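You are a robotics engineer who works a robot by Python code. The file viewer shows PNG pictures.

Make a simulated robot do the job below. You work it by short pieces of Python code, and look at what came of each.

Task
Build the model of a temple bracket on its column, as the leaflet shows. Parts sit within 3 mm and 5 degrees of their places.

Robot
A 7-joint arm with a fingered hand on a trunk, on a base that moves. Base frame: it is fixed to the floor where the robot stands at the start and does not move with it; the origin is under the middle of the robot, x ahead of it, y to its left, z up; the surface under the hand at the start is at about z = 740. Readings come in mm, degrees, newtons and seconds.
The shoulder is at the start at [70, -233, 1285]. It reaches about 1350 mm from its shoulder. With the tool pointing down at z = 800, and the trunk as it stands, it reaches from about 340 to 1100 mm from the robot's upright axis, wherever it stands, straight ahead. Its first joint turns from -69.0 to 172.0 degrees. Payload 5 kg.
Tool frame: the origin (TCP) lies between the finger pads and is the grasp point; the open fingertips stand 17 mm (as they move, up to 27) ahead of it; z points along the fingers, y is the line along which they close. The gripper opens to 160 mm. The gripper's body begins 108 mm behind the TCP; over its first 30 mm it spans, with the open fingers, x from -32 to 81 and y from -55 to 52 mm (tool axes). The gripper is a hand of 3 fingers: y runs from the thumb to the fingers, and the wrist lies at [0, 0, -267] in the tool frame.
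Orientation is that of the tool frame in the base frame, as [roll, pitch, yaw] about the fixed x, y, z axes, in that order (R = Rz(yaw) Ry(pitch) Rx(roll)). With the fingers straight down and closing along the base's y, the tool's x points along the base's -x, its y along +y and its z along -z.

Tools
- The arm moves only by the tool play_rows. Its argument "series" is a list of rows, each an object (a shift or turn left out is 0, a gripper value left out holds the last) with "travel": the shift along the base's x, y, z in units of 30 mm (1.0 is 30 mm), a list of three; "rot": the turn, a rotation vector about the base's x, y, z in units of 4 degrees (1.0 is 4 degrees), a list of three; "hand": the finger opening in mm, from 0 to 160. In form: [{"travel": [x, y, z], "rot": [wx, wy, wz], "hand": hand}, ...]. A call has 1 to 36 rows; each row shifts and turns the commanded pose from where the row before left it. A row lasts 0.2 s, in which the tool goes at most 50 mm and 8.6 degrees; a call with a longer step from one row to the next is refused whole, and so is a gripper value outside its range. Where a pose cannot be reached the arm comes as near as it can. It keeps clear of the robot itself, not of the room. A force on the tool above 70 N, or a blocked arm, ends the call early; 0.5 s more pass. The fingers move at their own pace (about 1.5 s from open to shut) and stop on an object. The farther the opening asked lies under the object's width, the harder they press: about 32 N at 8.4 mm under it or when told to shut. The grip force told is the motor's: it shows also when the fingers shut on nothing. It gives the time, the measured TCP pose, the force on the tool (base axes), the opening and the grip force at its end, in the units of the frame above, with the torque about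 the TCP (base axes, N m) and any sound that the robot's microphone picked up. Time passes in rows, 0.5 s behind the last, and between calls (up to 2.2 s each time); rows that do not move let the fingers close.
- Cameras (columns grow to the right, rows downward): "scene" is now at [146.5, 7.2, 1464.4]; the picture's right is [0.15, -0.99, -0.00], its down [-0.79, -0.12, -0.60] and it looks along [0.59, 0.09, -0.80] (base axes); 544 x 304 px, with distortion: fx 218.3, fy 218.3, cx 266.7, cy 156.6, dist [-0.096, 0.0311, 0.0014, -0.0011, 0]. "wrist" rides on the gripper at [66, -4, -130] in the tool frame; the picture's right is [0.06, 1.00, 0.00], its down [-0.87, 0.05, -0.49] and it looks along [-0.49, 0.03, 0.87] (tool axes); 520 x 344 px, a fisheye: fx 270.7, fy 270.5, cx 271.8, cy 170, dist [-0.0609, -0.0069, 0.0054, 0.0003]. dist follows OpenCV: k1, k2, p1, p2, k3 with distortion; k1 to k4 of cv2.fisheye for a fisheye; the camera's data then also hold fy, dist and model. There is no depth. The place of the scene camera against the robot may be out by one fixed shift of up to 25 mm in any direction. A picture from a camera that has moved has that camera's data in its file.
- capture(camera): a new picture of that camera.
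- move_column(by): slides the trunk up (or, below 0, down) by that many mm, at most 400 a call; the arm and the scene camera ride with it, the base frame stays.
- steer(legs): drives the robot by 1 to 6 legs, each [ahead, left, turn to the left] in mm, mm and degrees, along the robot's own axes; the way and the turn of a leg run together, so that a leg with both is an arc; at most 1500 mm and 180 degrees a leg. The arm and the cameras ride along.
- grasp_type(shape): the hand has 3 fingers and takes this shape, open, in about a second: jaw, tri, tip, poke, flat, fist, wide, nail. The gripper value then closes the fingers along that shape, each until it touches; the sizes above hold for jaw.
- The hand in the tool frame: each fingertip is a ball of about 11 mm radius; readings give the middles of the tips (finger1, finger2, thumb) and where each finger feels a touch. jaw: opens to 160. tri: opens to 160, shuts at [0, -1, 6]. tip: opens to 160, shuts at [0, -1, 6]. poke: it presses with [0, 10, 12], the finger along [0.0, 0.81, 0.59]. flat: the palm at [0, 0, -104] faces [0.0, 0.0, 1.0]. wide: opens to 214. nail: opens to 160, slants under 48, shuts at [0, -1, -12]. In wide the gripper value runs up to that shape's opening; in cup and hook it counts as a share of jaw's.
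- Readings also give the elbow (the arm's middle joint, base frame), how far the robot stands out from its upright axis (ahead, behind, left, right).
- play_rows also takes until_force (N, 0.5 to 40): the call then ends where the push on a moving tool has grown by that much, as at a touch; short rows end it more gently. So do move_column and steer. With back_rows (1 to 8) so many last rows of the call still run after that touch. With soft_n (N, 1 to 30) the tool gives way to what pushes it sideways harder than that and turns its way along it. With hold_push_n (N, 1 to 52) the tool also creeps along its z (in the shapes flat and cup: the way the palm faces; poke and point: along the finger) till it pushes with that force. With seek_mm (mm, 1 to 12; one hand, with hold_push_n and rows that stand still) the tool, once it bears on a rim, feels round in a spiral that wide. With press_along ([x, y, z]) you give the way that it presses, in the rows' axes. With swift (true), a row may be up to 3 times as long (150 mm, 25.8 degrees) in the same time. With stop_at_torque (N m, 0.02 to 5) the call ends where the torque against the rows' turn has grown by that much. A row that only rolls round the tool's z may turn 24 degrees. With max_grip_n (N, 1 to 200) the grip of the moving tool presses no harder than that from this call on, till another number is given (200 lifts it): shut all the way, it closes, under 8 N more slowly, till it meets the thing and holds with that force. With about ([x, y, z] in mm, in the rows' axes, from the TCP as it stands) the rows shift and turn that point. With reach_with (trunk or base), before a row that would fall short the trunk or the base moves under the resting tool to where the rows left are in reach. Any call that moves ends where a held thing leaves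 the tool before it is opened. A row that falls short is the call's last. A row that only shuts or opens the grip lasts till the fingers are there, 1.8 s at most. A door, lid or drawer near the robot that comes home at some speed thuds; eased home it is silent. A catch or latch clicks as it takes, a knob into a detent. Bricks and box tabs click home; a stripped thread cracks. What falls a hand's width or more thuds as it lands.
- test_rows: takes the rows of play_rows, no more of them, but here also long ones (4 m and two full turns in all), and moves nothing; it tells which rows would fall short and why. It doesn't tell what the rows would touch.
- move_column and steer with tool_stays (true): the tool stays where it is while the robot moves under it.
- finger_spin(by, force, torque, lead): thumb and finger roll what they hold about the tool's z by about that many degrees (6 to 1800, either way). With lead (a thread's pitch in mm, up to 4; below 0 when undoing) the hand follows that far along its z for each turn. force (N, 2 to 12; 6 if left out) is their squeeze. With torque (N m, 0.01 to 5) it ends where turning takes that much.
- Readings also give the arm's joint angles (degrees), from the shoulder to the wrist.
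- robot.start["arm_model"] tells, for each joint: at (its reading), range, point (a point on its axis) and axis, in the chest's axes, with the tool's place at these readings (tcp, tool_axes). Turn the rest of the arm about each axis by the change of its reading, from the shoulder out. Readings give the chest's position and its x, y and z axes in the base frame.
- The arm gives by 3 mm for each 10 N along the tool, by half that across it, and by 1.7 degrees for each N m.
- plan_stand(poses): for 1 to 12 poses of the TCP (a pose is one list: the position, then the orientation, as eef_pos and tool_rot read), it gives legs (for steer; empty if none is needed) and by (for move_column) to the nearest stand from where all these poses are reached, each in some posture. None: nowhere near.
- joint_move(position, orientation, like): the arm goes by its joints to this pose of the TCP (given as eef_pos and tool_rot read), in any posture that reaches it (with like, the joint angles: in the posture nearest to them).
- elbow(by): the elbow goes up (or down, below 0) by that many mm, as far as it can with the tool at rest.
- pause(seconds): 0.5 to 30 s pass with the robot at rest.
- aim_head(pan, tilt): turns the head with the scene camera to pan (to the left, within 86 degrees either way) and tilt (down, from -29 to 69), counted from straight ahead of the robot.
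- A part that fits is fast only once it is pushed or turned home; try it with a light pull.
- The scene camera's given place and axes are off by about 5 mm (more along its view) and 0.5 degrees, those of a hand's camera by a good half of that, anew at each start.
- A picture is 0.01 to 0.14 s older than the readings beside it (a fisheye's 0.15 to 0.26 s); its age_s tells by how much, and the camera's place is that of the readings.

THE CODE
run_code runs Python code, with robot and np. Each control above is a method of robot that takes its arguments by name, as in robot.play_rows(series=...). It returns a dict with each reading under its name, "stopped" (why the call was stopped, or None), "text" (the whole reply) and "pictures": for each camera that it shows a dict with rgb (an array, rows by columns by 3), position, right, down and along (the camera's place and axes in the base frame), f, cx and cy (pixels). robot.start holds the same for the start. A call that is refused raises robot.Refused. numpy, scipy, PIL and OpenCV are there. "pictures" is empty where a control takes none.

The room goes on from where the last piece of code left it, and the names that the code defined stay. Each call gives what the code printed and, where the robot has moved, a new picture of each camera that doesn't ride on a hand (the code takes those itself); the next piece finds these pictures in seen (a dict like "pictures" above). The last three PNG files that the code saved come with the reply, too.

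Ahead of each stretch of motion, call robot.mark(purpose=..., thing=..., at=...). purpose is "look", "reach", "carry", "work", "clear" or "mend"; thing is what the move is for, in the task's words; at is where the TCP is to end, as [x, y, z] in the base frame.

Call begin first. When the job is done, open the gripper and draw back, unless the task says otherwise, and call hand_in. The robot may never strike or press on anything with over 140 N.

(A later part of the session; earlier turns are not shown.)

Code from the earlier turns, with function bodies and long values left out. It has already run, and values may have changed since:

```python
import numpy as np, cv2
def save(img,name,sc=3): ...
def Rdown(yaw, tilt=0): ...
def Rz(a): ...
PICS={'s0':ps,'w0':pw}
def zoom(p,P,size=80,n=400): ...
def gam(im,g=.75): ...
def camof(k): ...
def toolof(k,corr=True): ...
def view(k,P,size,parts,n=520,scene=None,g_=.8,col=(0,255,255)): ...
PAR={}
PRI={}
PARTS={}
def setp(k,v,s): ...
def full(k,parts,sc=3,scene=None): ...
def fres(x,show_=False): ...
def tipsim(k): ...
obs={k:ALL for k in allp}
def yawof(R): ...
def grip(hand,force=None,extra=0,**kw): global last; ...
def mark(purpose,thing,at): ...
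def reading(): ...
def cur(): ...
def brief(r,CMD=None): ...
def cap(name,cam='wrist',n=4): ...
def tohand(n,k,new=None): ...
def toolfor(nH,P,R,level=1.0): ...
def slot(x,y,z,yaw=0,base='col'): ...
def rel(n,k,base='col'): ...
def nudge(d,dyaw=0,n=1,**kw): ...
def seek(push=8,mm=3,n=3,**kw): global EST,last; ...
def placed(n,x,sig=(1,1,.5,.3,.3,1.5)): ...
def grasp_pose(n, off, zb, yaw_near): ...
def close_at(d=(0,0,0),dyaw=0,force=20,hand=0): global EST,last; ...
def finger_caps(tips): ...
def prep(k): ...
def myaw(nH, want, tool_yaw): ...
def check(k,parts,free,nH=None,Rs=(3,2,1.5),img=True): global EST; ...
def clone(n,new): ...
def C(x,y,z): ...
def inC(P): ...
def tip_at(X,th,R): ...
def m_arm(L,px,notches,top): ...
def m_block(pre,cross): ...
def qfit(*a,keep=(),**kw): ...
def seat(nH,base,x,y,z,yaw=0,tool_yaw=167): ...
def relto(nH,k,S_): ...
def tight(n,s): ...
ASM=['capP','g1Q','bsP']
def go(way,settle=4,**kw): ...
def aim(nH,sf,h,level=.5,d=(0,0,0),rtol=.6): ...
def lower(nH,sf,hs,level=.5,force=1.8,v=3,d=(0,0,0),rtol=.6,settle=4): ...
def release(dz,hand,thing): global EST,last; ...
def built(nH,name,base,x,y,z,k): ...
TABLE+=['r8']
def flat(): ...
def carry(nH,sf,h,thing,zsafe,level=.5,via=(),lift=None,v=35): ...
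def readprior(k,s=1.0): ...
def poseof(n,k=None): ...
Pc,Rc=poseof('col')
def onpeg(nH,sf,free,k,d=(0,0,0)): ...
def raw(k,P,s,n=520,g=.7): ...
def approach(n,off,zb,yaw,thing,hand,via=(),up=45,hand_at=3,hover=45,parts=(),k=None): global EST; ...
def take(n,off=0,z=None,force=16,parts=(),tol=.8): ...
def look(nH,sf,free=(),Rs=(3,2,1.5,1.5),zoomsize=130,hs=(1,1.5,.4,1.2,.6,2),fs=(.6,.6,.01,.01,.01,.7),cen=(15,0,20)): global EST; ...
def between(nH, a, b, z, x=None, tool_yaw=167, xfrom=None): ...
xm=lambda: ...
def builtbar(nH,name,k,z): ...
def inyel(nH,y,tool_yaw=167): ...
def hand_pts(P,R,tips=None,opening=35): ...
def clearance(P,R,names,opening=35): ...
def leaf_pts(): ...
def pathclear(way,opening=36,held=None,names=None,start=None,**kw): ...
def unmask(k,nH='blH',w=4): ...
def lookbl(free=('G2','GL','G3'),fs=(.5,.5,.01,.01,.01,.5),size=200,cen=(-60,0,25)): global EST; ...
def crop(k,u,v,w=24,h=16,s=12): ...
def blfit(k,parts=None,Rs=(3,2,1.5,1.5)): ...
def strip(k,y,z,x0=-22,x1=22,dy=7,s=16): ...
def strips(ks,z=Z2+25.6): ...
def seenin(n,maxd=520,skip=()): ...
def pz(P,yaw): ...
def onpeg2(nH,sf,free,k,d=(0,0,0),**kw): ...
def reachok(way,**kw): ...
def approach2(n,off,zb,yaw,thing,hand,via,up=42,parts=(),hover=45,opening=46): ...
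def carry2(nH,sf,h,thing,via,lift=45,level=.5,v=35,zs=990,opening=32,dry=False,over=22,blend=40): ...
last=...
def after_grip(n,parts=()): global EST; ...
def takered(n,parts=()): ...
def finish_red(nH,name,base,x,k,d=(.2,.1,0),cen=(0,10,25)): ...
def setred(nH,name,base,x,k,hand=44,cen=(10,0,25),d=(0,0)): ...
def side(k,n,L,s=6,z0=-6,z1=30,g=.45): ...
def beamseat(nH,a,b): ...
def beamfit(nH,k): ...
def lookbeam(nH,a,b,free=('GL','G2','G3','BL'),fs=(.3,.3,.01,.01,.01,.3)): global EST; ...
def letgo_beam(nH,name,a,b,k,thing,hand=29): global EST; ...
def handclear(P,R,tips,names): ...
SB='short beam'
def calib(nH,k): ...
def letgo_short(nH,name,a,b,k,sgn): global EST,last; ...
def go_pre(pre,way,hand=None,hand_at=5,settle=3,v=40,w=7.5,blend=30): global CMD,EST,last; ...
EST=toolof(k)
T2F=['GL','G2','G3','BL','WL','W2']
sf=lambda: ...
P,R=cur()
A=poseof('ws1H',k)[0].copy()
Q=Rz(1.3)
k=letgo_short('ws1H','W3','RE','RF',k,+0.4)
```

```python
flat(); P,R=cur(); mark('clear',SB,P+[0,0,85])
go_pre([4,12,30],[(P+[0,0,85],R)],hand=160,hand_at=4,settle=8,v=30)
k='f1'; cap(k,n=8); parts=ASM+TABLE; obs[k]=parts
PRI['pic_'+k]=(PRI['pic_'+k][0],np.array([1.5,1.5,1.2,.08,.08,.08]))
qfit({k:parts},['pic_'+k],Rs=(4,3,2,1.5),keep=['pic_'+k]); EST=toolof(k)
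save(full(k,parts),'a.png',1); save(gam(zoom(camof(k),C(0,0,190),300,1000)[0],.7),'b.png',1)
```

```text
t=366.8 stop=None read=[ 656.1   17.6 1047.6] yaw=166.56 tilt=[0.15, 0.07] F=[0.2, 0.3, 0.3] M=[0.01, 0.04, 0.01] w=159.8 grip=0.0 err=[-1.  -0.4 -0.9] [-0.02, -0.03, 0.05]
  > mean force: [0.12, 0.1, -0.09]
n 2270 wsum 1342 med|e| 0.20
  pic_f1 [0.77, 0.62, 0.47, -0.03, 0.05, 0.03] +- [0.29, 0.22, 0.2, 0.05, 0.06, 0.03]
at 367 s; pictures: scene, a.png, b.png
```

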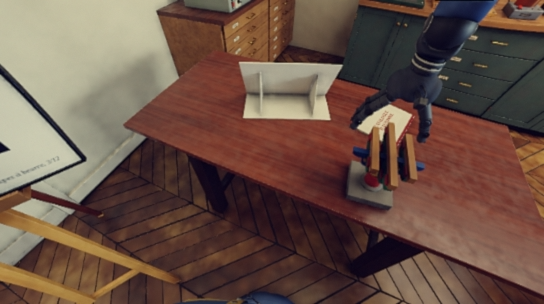

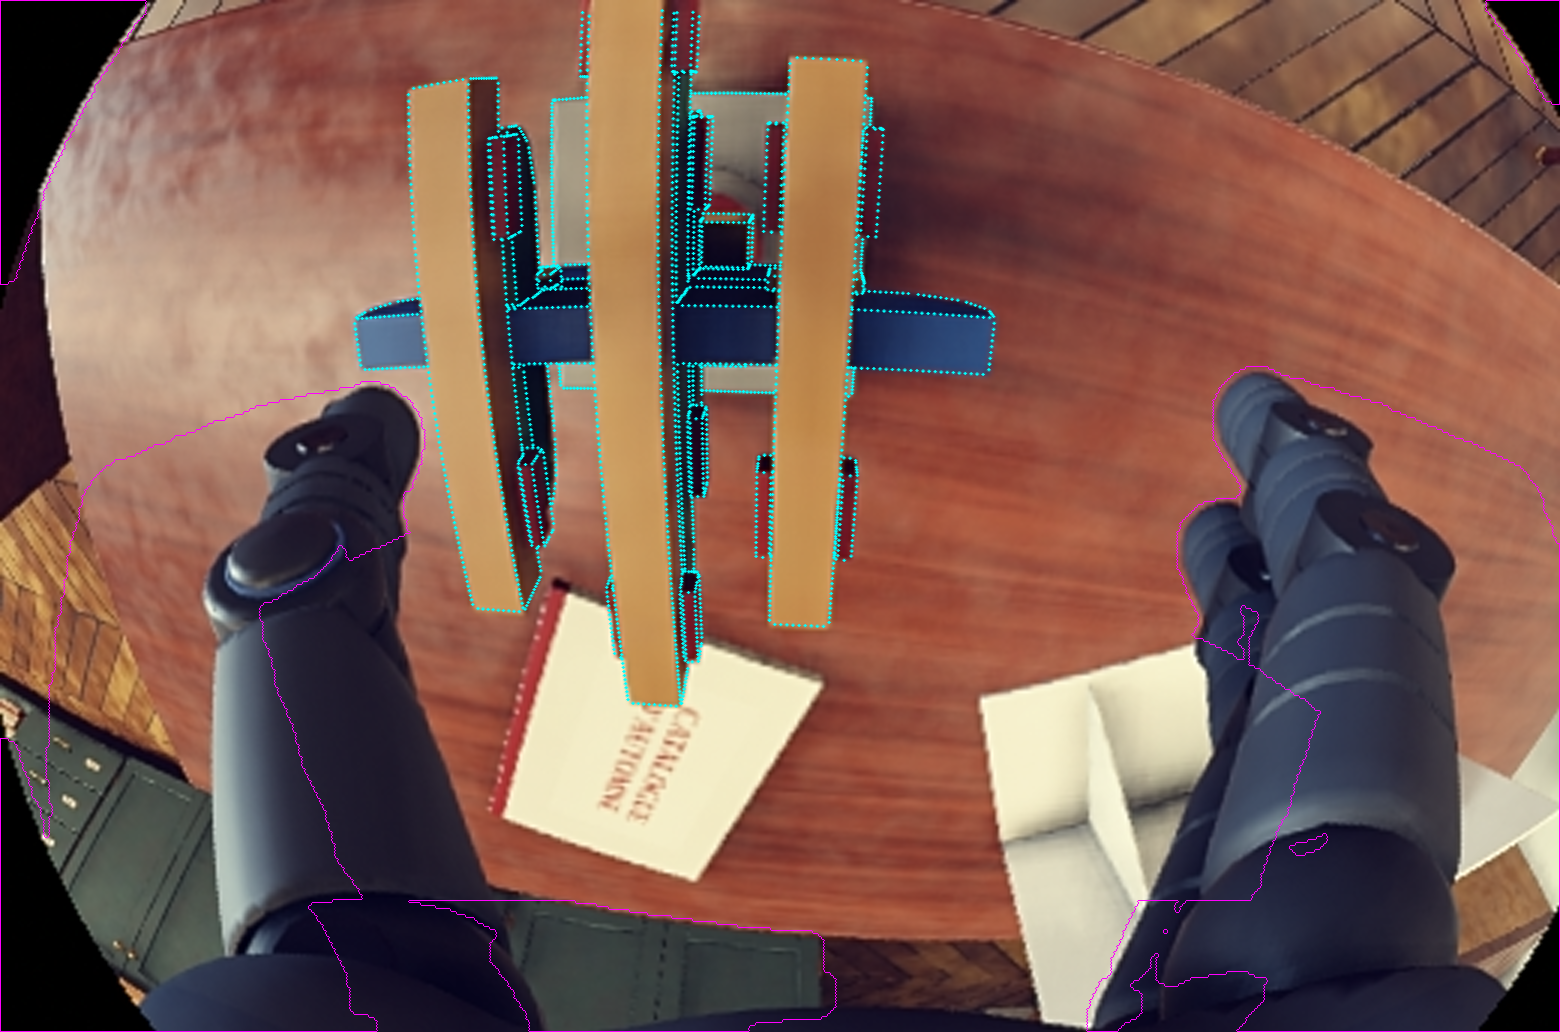

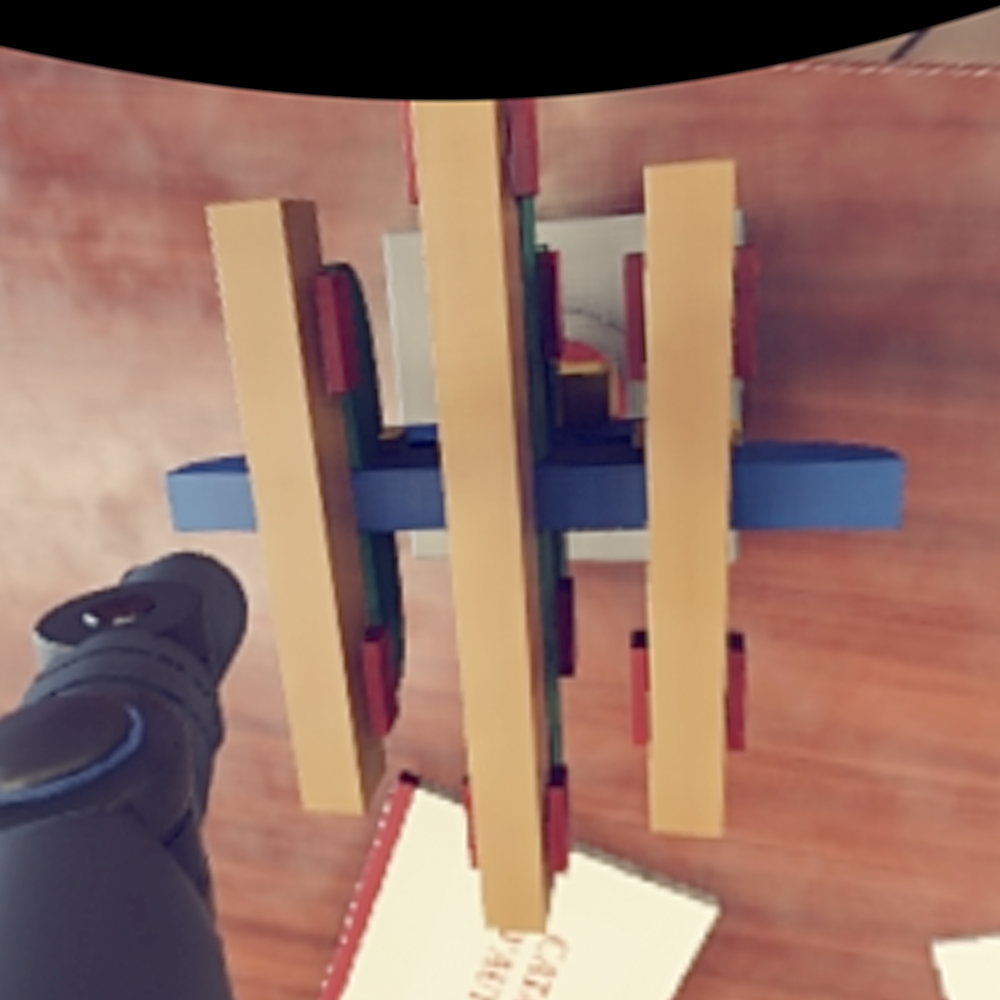

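```python
way=[((690,175,1035),Rdown(105))]
assert reachok(way); pathclear(way,opening=160)
mark('clear','temple bracket model',way[0][0]); go(way,v=30,w=7,settle=5)
k='f2'; cap(k,n=8); parts=ASM+TABLE; obs[k]=parts
PRI['pic_'+k]=(PRI['pic_'+k][0],np.array([1.5,1.5,1.2,.08,.08,.08]))
qfit({k:parts},['pic_'+k],Rs=(5,4,3,2,1.5),keep=['pic_'+k]); EST=toolof(k)
save(np.hstack([view(k,C(0,0,150),320,parts,900),gam(zoom(camof(k),C(0,0,150),320,900)[0],.6)]),'a.png',1)
ps=cap('sc_fin','scene',n=16); save(np.hstack([gam(zoom(camof('sc_fin'),C(0,0,150),380,800)[0],.7)]),'b.png',1)
```

```text
W3 (64.0, [675.0, 104.0, 1041.0])
   WL (67.5, [667.0, 67.0, 1044.0])
   W2 (71.8, [657.0, 22.0, 1048.0])
   RE (76.2, [676.0, 112.0, 1041.0])
   RD (85.5, [659.0, 30.0, 1048.0])
   RA (86.8, [670.0, 82.0, 1043.0])
   G3 (90.7, [673.0, 97.0, 1042.0])
t=369.9 stop=None read=[ 689.   172.6 1034.5] yaw=105.11 tilt=[0.23, 0.11] F=[-0.2, 0.3, -0.2] M=[0.0, -0.01, -0.04] w=159.8 grip=0.0 err=[-1.  -2.4 -0.5] [0.11, -0.23, 0.11]
  > mean force: [0.26, -0.08, 0.03]
n 1724 wsum 916 med|e| 0.21
  pic_f2 [1.12, 2.48, 0.76, 0.01, -0.04, -0.06] +- [0.4, 0.35, 0.32, 0.05, 0.05, 0.06]
at 370 s; pictures: scene, a.png, b.png
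```

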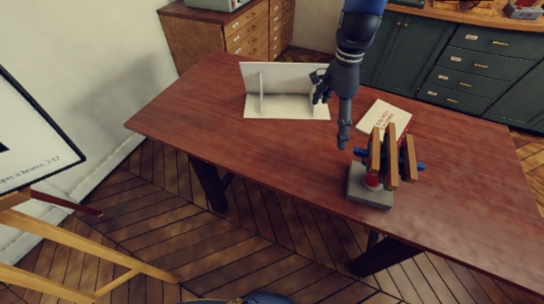

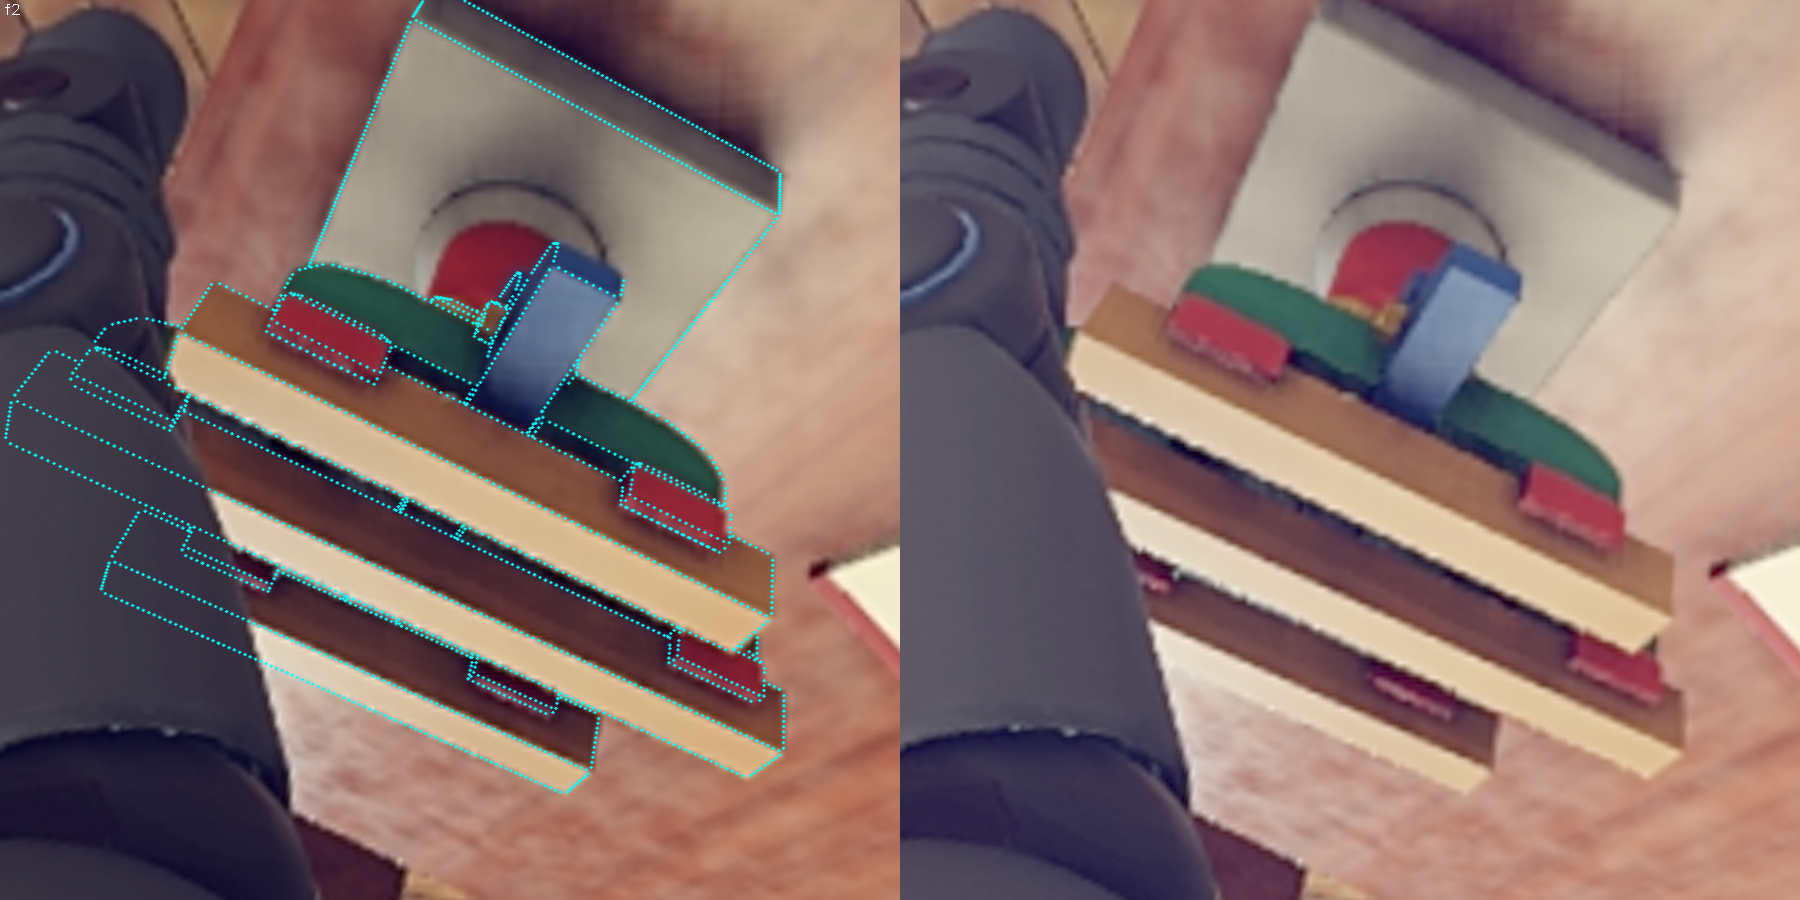

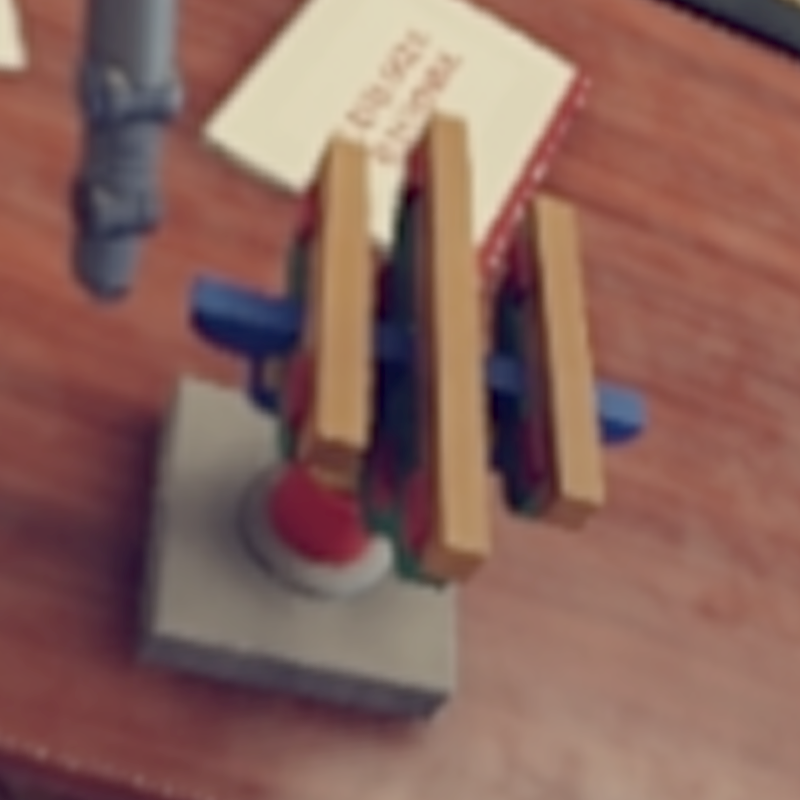

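```python
ks=['p87','f1','f2']; assert all(kk in PICS for kk in ks)
m=prep('f2')['mask']; save(full('f2',ASM+TABLE,2),'a.png',1)
for n in ASM: tight(n,(1.2,1.2,1.5,.8,.8,1.2) if PARTS[n]['on']=='col' else (.6,.6,.6,.8,.8,1.0))
for kk in ks: PRI['pic_'+kk]=(PRI['pic_'+kk][0],np.array([2,2,1.5,.08,.08,.08]))
qfit({kk:ASM+TABLE for kk in ks},ASM+['pic_'+kk for kk in ks],Rs=(2,1.5,1.5))
NOM={'capP':(0,0,100.13),'g1Q':(0,0,124.13),'bsP':(0,0,124.13),'R1':(54.05,0,149.8),'R2':(-54.05,0,149.8),'Y1':(0,54.05,149.8),'Y2':(0,-54.05,149.8),'GL':(0,0,161.9),'G2':(0,-54.05,161.9),'G3':(0,54.05,161.9),'BL':(0,0,161.9),
 'RA':(-102.05,0,187.6),'RB':(102.05,0,187.6),'RC':(54.05,-54.05,187.6),'RD':(-54.05,-54.05,187.6),'RE':(-54.05,54.05,187.6),'RF':(54.05,54.05,187.6),'WL':(0,0,196.4),'W2':(0,-54.05,196.4),'W3':(0,54.05,196.4)}
for n in ASM:
    r=rel(n,None); d=r[:3]-NOM[n]; print(n,np.round(d,1),'dist',round(np.linalg.norm(d),1),'tilt',round(np.hypot(r[3],r[4]),1),'yaw',round((r[5]+45)%90-45,1))
```

```text
n 5413 wsum 3244 med|e| 0.17
capP [ 0.1  1.2 -0.3] dist 1.2 tilt 0.5 yaw 0.3
g1Q [-0.2  1.4 -0.3] dist 1.4 tilt 0.7 yaw 0.4
bsP [ 0.1  1.3 -0.3] dist 1.4 tilt 0.7 yaw 0.7
R1 [ 0.   1.4 -0.6] dist 1.5 tilt 0.7 yaw 0.5
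R2 [-0.3  1.   0.2] dist 1.1 tilt 0.8 yaw 0.2
Y1 [-0.2  1.2  0.1] dist 1.2 tilt 0.8 yaw 0.9
Y2 [ 0.8  1.  -0.6] dist 1.4 tilt 0.8 yaw 1.1
GL [ 0.6  0.7 -1. ] dist 1.4 tilt 0.8 yaw 0.5
G2 [1.2 0.7 0.1] dist 1.4 tilt 0.2 yaw 1.0
G3 [-0.   1.1  0.7] dist 1.2 tilt 0.2 yaw 0.1
BL [ 0.6  1.  -0. ] dist 1.2 tilt 0.4 yaw 0.7
RA [ 0.6  0.4 -1.9] dist 2.1 tilt 0.6 yaw 0.5
RB [ 1.3  1.8 -0.2] dist 2.2 tilt 0.6 yaw 0.2
RC [1.6 1.5 0.3] dist 2.2 tilt 0.3 yaw 0.6
RD [ 1.6 -0.2  0.2] dist 1.6 tilt 0.3 yaw 0.9
RE [0.1 1.1 1. ] dist 1.5 tilt 0.4 yaw -0.0
RF [0.5 0.9 0.6] dist 1.2 tilt 0.3 yaw 0.4
WL [1.3 1.3 0. ] dist 1.8 tilt 0.2 yaw 0.5
W2 [ 1.8  0.2 -0.3] dist 1.9 tilt 0.0 yaw 0.9
W3 [0.5 0.4 0.1] dist 0.7 tilt 0.1 yaw -0.0
at 370 s; pictures: a.png
```

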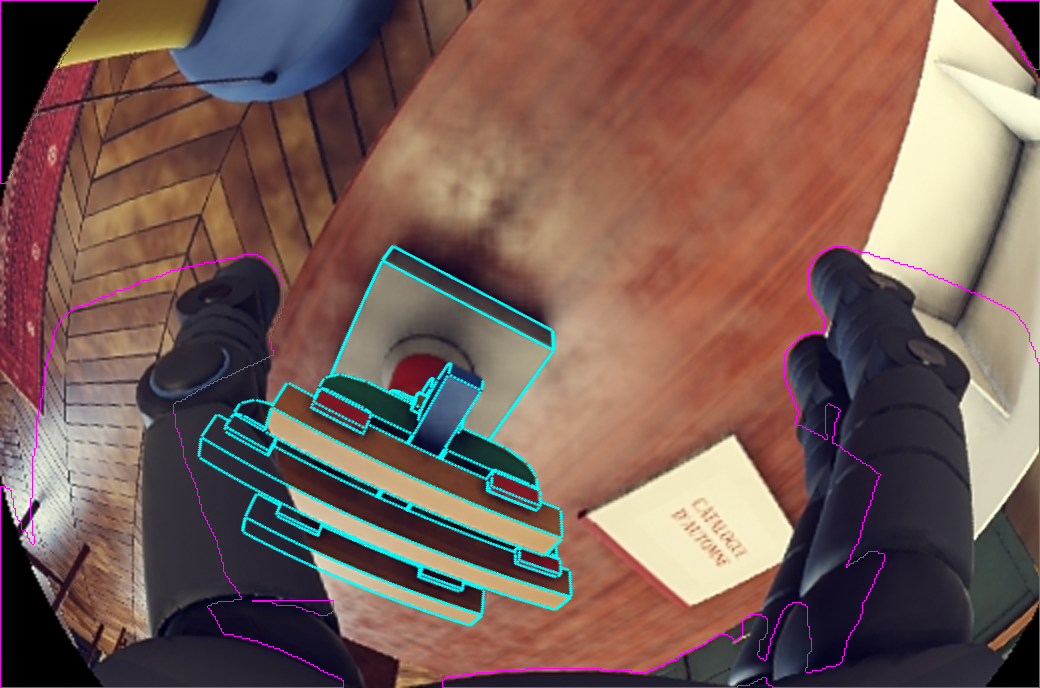

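```python
p=prep('f2'); m=np.zeros(p['mask'].shape,np.uint8)
cv2.fillPoly(m,[(np.array([[130,380],[272,350],[278,440],[305,510],[328,590],[330,688],[130,688]])/2).astype(np.int32)],1); p['mask']=p['mask']|(m>0)
flat()
for n in ASM: tight(n,(1.2,1.2,1.5,.6,.6,1.2) if PARTS[n]['on']=='col' else (.6,.6,.6,.6,.6,1.0))
qfit({kk:ASM+TABLE for kk in ks},ASM+['pic_'+kk for kk in ks],Rs=(2,1.5,1.5))
for n in ASM:
    r=rel(n,None); d=r[:3]-NOM[n]; print(n,np.round(d,1),'dist',round(np.linalg.norm(d),1),'tilt',round(np.hypot(r[3],r[4]),1),'yaw',round((r[5]+45)%90-45,1))
print(last['eef_pos'],last['width'])
```

```text
n 5347 wsum 3219 med|e| 0.17
capP [ 0.1  1.2 -0.3] dist 1.2 tilt 0.4 yaw 0.3
g1Q [-0.3  1.4 -0.3] dist 1.5 tilt 0.5 yaw 0.4
bsP [ 0.1  1.2 -0.3] dist 1.3 tilt 0.5 yaw 0.7
R1 [-0.   1.4 -0.6] dist 1.5 tilt 0.5 yaw 0.4
R2 [-0.3  1.   0.1] dist 1.0 tilt 0.5 yaw 0.3
Y1 [-0.2  1.2  0. ] dist 1.2 tilt 0.6 yaw 0.9
Y2 [ 0.8  1.  -0.5] dist 1.4 tilt 0.5 yaw 1.0
GL [ 0.6  0.5 -0.7] dist 1.0 tilt 0.9 yaw 0.3
G2 [1.2 0.7 0.2] dist 1.4 tilt 0.1 yaw 0.9
G3 [-0.1  1.1  0.7] dist 1.3 tilt 0.1 yaw 0.1
BL [ 0.6  1.  -0.1] dist 1.2 tilt 0.3 yaw 0.7
RA [ 0.5  0.6 -1.3] dist 1.6 tilt 0.8 yaw 0.5
RB [ 1.2  1.9 -0.2] dist 2.2 tilt 0.7 yaw 0.1
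RC [1.5 1.3 0.3] dist 2.1 tilt 0.1 yaw 0.5
RD [ 1.5 -0.2  0.2] dist 1.5 tilt 0.1 yaw 0.9
RE [0.1 1.  1. ] dist 1.4 tilt 0.3 yaw -0.0
RF [0.4 0.9 0.7] dist 1.2 tilt 0.2 yaw 0.4
WL [1.2 1.3 0. ] dist 1.8 tilt 0.2 yaw 0.5
W2 [ 1.8  0.2 -0.3] dist 1.9 tilt 0.0 yaw 0.9
W3 [0.5 0.4 0.1] dist 0.7 tilt 0.1 yaw -0.0
[689.0, 172.6, 1035.1] 159.8
at 370 s; pictures: none, as the robot has not moved
```

Request:
hand_in()

```text
Handed in.
```

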